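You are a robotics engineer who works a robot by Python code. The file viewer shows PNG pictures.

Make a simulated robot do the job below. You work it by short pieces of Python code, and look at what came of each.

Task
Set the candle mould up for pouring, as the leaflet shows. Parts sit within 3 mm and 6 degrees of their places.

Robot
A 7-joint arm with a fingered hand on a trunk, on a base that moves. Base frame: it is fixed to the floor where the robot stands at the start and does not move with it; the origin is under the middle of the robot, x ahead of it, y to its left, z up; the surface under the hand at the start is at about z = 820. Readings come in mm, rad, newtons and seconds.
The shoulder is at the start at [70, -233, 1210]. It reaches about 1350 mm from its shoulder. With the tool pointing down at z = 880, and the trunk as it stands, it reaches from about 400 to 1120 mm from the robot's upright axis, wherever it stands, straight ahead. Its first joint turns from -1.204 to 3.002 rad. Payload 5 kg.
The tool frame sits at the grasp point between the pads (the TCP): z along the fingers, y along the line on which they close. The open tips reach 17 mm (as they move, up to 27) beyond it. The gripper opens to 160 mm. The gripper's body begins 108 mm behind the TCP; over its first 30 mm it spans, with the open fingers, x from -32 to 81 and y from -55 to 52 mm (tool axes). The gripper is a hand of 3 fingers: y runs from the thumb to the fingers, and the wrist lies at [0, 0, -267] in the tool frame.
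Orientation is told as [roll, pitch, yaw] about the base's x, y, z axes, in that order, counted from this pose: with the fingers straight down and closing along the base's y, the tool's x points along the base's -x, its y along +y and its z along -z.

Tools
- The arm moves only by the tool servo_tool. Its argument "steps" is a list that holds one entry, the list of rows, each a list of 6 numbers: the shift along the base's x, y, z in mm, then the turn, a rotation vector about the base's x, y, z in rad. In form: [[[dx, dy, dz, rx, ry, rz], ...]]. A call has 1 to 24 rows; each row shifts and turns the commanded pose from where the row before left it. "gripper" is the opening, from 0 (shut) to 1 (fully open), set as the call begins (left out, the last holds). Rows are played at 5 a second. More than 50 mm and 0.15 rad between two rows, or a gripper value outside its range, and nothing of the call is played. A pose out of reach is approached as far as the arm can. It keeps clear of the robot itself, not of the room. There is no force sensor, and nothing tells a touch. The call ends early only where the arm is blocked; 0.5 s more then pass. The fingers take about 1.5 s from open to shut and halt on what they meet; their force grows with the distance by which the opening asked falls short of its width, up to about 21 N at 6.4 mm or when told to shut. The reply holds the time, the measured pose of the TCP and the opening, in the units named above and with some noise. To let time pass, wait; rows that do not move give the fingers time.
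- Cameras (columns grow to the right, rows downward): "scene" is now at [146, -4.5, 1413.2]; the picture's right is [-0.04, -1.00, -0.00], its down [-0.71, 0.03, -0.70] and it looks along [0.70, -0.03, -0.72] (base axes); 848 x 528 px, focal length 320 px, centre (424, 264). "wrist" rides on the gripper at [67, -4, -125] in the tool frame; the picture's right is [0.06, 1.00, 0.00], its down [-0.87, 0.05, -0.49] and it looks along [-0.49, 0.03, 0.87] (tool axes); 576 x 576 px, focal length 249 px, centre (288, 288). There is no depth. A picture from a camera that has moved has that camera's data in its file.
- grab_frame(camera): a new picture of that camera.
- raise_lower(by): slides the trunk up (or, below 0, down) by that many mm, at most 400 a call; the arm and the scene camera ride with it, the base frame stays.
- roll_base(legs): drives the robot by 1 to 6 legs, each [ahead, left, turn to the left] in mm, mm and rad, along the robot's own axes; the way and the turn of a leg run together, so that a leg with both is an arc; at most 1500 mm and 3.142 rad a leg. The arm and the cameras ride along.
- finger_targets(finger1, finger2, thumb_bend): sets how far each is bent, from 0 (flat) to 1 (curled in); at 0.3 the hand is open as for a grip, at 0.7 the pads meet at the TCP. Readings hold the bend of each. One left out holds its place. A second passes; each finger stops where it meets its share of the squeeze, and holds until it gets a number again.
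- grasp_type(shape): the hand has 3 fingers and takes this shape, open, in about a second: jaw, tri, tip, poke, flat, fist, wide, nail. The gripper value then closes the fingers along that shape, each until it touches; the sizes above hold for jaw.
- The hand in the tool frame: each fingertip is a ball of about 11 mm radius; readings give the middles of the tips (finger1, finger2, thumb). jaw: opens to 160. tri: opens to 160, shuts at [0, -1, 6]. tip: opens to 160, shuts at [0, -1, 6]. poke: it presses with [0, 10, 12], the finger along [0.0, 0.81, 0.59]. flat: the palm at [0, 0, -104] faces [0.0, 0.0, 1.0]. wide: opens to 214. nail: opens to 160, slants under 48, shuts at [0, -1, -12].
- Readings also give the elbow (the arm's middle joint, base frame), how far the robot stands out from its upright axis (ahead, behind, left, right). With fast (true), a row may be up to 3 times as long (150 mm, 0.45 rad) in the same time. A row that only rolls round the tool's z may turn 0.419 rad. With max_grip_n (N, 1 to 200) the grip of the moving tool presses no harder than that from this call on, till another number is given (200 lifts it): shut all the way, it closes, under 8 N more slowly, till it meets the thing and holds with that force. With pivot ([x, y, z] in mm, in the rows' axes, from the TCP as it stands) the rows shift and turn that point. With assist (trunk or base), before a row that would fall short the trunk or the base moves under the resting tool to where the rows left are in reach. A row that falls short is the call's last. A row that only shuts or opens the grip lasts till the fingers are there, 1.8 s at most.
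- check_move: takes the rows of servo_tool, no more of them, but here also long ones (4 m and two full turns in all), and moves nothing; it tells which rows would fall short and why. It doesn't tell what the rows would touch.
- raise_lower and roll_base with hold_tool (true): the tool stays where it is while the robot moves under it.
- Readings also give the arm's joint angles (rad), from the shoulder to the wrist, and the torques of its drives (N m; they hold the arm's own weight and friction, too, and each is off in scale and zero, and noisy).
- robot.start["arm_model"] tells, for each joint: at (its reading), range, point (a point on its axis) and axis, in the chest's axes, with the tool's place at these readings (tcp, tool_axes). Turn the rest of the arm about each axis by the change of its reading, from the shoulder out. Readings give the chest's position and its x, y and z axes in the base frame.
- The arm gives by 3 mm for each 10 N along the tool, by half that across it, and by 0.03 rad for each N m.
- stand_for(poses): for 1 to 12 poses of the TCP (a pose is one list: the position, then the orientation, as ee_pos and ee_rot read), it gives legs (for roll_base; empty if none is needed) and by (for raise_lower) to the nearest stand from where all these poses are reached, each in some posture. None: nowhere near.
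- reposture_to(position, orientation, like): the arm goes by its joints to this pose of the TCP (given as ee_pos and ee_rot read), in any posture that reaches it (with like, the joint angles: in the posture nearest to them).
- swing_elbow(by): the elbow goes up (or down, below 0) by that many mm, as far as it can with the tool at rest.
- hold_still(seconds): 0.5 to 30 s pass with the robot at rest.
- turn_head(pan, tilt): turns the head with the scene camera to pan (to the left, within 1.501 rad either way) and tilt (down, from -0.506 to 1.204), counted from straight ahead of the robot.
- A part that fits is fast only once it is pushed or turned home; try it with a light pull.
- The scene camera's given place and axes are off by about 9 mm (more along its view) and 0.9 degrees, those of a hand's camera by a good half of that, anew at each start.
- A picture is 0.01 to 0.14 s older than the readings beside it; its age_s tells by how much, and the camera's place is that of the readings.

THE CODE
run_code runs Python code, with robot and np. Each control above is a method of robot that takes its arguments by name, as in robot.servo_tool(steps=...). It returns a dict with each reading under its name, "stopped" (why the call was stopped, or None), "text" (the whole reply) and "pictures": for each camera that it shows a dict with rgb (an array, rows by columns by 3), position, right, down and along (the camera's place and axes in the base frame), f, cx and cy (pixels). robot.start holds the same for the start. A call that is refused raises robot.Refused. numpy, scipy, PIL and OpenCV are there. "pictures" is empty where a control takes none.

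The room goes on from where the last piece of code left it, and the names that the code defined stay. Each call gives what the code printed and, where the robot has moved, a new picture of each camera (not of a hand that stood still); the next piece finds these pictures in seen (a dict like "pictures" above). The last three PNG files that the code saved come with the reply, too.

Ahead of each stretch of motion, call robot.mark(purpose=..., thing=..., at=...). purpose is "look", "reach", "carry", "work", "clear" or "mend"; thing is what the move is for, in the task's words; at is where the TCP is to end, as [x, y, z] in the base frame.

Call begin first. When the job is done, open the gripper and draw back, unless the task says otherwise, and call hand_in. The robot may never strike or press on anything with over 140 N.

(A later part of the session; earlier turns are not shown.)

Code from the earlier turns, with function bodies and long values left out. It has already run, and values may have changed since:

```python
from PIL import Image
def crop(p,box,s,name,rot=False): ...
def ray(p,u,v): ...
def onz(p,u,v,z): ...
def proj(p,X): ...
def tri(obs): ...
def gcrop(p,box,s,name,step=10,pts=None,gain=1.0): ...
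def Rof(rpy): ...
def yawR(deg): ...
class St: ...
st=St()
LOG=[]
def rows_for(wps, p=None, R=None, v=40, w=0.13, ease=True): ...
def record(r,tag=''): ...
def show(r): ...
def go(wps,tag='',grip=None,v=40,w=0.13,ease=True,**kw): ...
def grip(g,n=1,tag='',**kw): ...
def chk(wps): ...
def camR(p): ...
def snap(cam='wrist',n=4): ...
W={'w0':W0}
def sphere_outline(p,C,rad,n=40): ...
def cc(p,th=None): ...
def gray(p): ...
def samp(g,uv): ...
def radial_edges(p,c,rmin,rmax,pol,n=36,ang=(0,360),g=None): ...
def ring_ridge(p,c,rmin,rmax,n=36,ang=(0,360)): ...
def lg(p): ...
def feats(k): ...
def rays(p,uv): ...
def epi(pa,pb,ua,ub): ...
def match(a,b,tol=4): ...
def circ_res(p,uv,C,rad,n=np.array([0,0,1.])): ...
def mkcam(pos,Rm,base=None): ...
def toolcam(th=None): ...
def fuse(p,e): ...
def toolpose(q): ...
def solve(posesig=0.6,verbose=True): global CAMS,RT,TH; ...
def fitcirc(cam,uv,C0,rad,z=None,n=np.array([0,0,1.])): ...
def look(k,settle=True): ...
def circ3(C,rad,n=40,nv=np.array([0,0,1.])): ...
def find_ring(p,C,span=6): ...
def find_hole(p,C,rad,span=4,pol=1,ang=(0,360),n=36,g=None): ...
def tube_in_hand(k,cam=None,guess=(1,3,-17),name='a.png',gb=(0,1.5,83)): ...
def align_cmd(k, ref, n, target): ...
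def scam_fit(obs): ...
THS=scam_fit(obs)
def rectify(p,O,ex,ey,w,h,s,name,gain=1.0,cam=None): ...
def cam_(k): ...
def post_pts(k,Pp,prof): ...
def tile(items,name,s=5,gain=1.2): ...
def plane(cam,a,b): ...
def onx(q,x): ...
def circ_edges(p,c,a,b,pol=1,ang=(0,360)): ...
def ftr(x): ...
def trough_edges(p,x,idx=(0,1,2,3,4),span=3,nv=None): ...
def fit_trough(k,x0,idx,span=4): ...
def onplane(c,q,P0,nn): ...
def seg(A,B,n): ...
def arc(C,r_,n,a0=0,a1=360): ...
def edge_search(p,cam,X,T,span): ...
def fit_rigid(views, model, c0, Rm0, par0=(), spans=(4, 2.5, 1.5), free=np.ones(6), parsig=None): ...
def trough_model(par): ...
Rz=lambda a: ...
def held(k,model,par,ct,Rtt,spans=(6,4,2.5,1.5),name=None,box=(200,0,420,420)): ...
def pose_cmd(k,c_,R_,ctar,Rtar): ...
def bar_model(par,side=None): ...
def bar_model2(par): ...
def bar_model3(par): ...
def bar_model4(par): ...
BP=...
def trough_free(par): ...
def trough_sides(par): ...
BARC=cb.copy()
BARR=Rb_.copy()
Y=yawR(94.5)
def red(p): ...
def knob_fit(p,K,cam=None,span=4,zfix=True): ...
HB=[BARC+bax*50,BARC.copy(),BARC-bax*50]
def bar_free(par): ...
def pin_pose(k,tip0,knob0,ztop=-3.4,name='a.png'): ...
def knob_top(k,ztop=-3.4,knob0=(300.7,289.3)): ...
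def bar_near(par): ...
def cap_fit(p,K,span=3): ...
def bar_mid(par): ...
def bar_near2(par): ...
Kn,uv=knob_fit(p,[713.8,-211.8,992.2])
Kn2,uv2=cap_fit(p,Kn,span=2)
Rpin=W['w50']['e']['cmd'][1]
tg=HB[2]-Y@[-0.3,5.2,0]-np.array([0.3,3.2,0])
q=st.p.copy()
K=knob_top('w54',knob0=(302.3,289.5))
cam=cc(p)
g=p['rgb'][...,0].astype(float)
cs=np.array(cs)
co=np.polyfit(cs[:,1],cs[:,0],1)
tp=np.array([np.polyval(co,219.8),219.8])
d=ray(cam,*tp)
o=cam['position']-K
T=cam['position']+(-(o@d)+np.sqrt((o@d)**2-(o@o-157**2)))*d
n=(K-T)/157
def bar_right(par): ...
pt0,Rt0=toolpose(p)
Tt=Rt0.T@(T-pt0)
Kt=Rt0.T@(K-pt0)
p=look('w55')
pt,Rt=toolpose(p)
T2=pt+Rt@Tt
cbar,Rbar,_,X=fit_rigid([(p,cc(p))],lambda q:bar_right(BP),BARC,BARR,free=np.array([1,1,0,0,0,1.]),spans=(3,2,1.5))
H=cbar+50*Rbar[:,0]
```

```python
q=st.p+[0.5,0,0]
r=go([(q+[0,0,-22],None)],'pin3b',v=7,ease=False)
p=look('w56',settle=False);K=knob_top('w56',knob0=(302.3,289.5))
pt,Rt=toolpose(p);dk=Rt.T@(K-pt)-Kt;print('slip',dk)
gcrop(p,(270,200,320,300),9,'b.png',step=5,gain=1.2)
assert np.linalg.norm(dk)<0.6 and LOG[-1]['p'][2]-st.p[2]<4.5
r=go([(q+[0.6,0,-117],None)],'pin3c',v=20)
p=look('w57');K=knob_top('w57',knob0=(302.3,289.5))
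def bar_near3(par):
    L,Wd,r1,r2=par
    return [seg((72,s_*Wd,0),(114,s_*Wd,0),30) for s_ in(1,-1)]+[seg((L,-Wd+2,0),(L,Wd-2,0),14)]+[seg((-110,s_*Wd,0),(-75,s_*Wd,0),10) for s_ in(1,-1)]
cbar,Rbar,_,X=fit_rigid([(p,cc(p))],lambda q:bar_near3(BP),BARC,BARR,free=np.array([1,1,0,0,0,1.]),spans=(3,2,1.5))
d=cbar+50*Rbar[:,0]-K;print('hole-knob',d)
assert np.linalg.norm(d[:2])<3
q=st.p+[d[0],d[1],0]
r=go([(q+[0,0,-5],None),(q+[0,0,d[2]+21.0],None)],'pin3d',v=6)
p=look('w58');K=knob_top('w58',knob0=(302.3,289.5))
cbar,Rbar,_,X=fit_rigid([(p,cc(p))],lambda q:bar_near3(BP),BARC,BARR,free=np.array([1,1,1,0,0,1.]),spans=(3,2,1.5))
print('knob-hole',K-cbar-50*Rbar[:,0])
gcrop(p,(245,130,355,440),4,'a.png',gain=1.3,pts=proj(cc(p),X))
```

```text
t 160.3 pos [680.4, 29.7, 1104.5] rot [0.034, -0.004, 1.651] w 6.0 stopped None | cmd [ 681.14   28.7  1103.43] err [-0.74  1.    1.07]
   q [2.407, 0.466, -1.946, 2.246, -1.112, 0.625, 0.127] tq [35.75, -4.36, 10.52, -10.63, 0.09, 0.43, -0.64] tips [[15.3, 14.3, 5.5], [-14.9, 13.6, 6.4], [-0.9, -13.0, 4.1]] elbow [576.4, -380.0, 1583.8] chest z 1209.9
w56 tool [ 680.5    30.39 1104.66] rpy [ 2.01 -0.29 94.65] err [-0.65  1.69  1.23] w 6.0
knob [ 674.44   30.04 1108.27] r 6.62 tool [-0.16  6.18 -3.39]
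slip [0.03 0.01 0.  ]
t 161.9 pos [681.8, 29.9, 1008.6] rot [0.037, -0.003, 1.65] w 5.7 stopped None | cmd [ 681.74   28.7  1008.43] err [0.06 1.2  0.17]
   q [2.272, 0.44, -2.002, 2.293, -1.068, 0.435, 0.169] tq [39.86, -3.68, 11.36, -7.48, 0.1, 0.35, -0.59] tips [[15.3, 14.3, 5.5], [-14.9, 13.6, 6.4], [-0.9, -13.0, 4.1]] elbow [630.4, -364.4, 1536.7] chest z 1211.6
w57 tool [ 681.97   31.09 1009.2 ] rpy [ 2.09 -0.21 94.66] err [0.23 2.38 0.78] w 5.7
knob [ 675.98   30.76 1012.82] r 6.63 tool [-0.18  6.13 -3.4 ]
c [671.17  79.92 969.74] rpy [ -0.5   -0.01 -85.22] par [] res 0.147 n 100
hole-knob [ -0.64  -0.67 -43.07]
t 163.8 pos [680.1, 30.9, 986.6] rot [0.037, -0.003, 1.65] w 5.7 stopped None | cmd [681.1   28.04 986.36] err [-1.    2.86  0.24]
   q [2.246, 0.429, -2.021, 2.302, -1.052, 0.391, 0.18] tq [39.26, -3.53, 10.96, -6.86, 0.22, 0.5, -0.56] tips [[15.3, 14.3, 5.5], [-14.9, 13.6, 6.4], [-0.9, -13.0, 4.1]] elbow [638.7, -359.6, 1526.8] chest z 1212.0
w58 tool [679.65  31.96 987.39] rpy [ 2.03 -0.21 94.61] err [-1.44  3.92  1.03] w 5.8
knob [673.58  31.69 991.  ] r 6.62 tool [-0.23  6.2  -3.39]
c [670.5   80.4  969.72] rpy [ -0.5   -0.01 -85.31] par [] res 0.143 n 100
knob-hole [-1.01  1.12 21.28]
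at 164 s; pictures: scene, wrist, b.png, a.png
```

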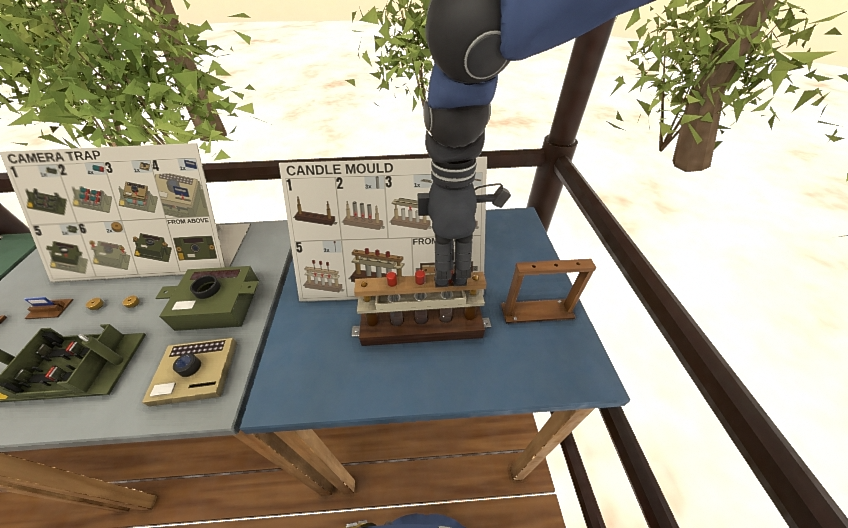

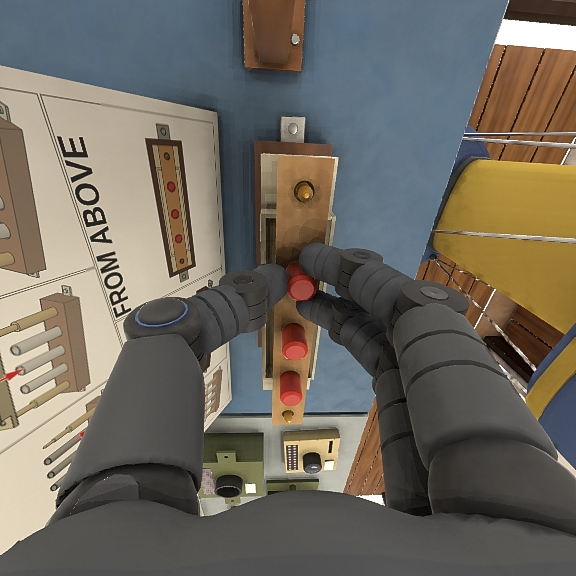

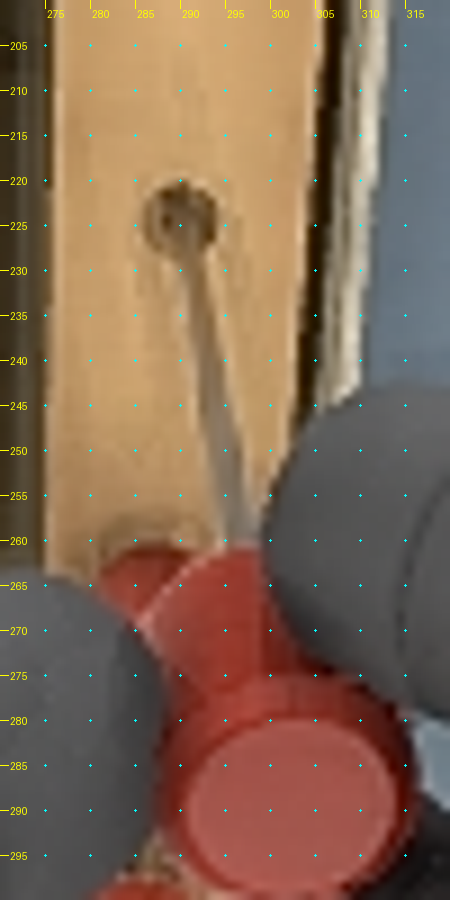

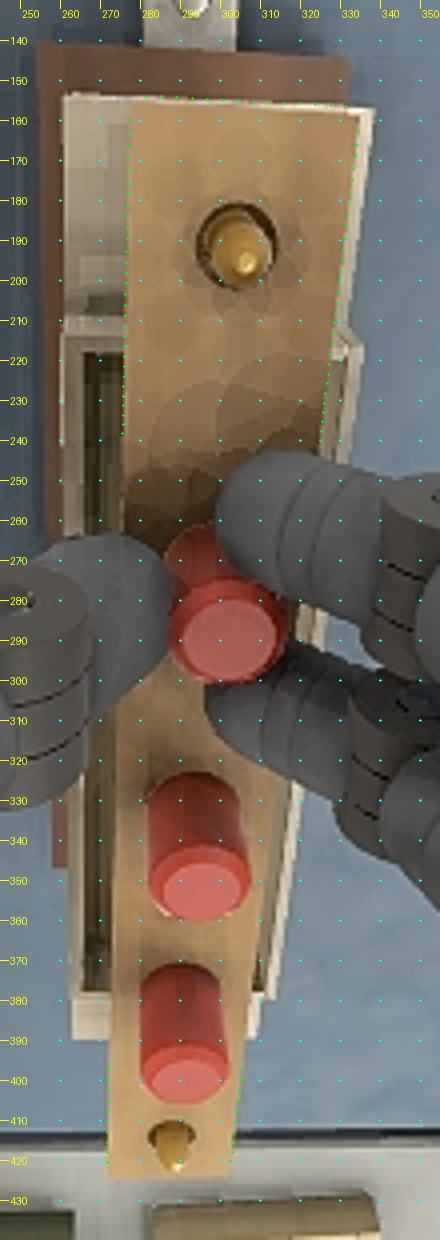

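```python
robot.mark(purpose="clear",thing="third wick pin",at=[610,-20,1130])
r=grip(0.25,n=1)
r=go([(st.p+[0,0,32],None),((675,25,1045),Y)],'up9',v=35)
p=look('w59')
r=go([((610,-25,1130),Y)],'back',v=42,grip=1.0)
p=look('w60')
sc=snap('scene',3)
gcrop(sc,(335,235,505,355),8,'a.png',step=0,gain=1.2)
gcrop(W['w59'],(240,130,350,400),4,'b.png',step=0,gain=1.1)
cam=cc(W['w59'])
for i,Hh in enumerate(HB):
    Kn,uv=cap_fit(W['w59'],Hh+[0,0,21.3],span=2.5);print('knob',i,Kn,'off',Kn[:2]-Hh[:2])
```

```text
t 165.6 pos [680.2, 30.9, 986.4] rot [0.037, -0.003, 1.65] w 40.2 stopped None | cmd [681.1   28.04 986.36] err [-0.9   2.86  0.04]
   q [2.246, 0.429, -2.021, 2.302, -1.052, 0.391, 0.18] tq [39.96, -4.67, 11.34, -6.36, 0.12, 0.49, -0.67] tips [[15.7, 29.9, 6.1], [-14.9, 30.4, 6.8], [0.3, -31.5, 5.1]] elbow [638.7, -359.6, 1526.8] chest z 1212.0
t 166.8 pos [673.6, 27.0, 1045.1] rot [-0.004, -0.006, 1.651] w 40.2 stopped None | cmd [ 675.   25. 1045.] err [-1.4  2.   0.1]
   q [2.339, 0.463, -1.97, 2.321, -1.077, 0.468, 0.19] tq [38.02, -5.82, 11.3, -8.6, 0.05, 0.45, -0.64] tips [[15.7, 29.9, 6.1], [-14.9, 30.4, 6.8], [0.3, -31.5, 5.1]] elbow [604.3, -375.9, 1562.0] chest z 1211.5
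w59 tool [ 673.47   27.17 1045.71] rpy [-0.21 -0.36 94.63] err [-1.53  2.17  0.71] w 40.2
t 168.6 pos [610.2, -23.1, 1132.4] rot [-0.007, -0.007, 1.652] w 158.2 stopped None | cmd [ 610.  -25. 1130.] err [0.2 1.9 2.4]
   q [2.515, 0.599, -1.894, 2.424, -1.115, 0.667, 0.206] tq [29.55, -10.53, 8.95, -11.66, 0.01, 0.55, -0.65] tips [[14.4, 89.0, 5.9], [-15.4, 90.6, 5.8], [0.0, -90.5, 5.1]] elbow [513.9, -445.3, 1597.0] chest z 1210.0
w60 tool [ 609.33  -22.57 1131.71] rpy [-0.22 -0.29 94.71] err [-0.67  2.43  1.71] w 159.5
knob 0 [666.19 131.06 991.03] off [ 0.49 -0.68]
knob 1 [670.74  80.23 991.04] off [ 0.91 -1.68]
knob 2 [674.46  31.67 991.05] off [ 0.49 -0.41]
at 169 s; pictures: scene, wrist, a.png, b.png
```

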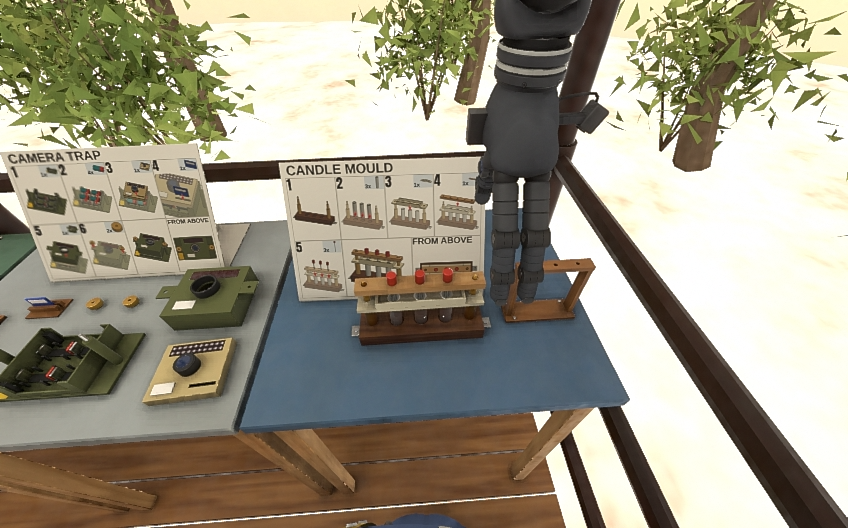

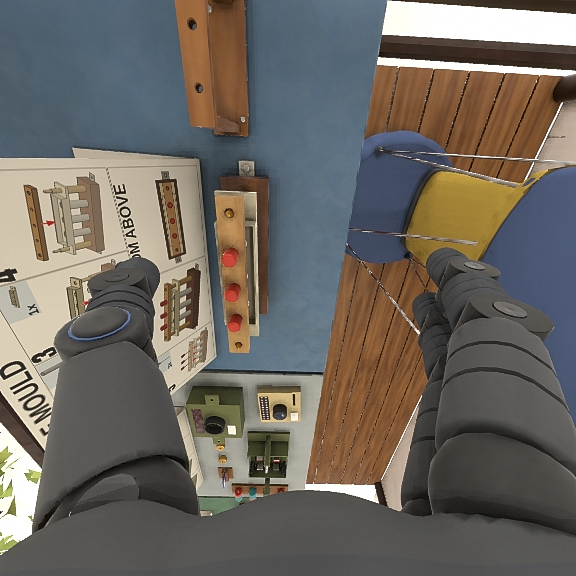

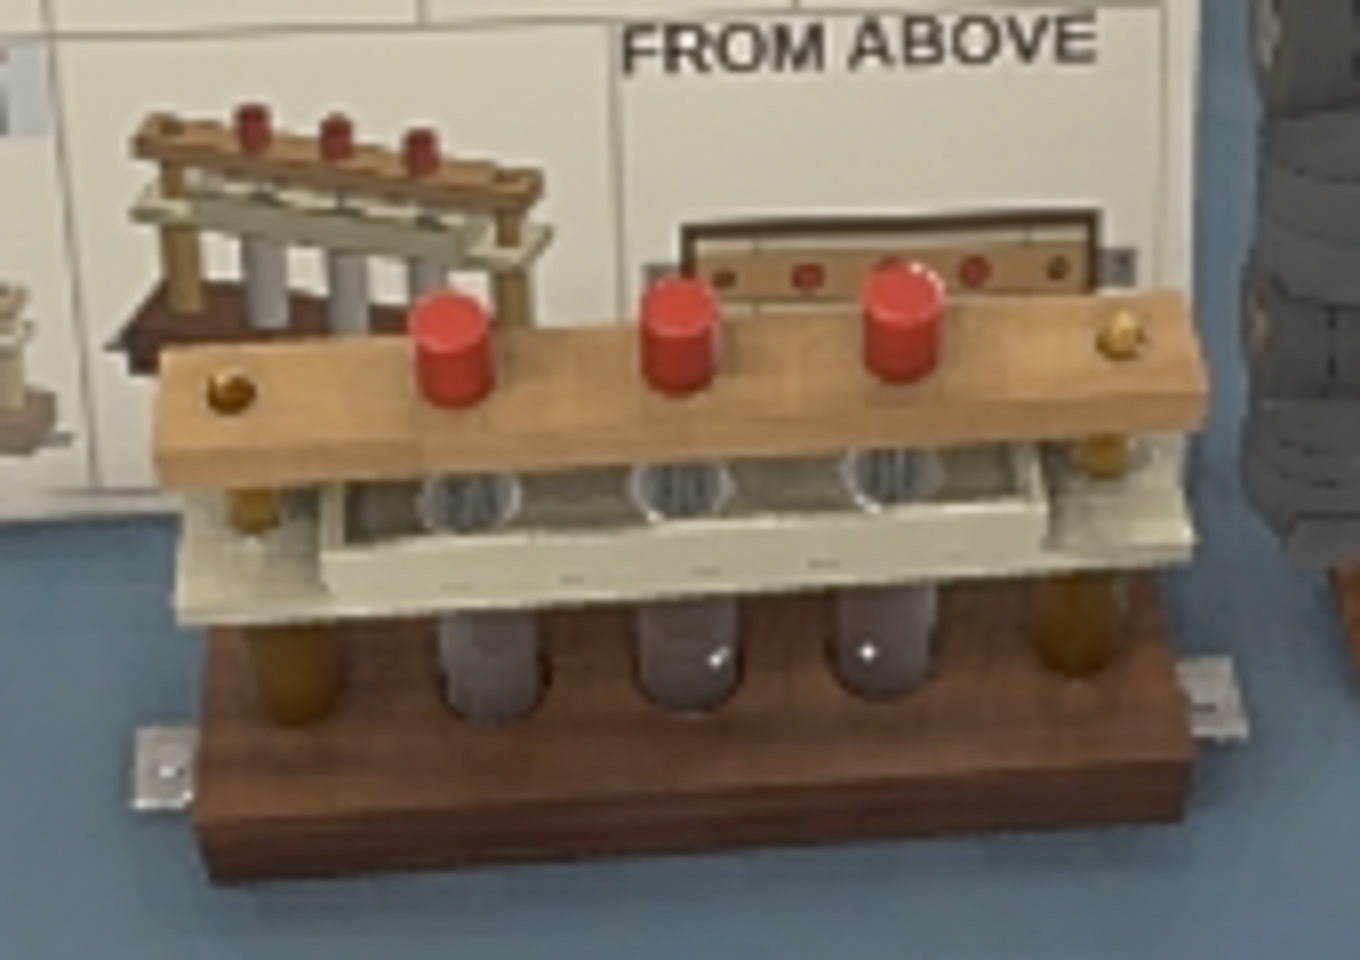

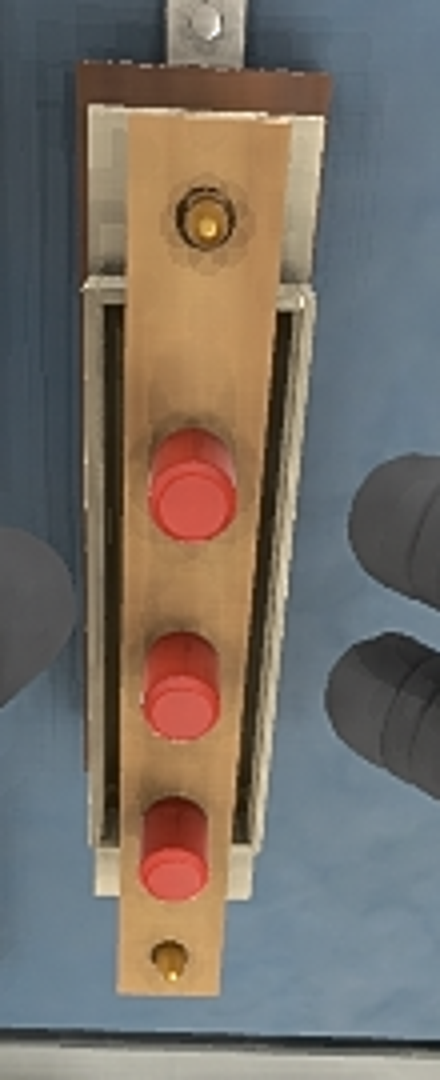

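```python
def knobpts(cam): return np.concatenate([proj(cam,circ3(Hh+[0.5,-0.6,z],r_,n=24)) for Hh in HB for r_,z in[(6.65,21.3),(8.7,0)]])
tile([('w59',(265,225,315,370),knobpts(cc(W['w59']))),('w60',(205,240,255,345),knobpts(cc(W['w60']))),('w58',(265,310,320,420),knobpts(cc(W['w58'])))],'a.png',s=8,gain=1.0)
s7=cc(sc,THS);print('leaflet TR now',onz(s7,486.5,156,1086),'rack corner',onz(cc(W['w60']),243,119.5,829.8))
```

```text
leaflet TR now [ 907.76  -50.36 1086.  ] rack corner [ 687.34 -117.51  829.8 ]
at 169 s; pictures: a.png
```

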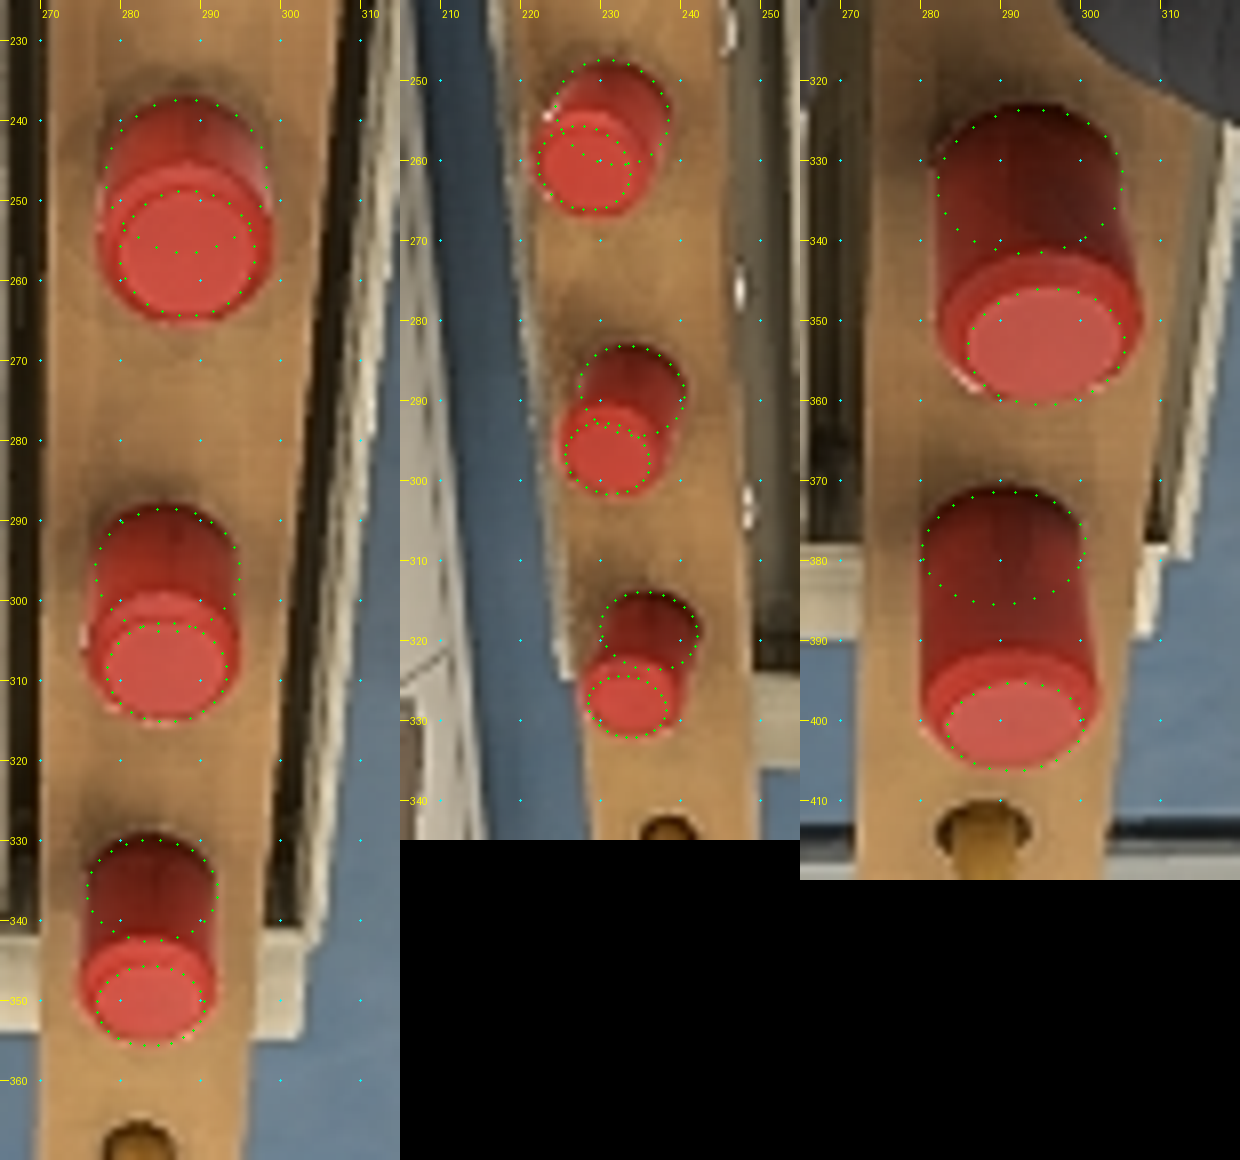

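Request:
hand_in()

```text
Handed in.
```

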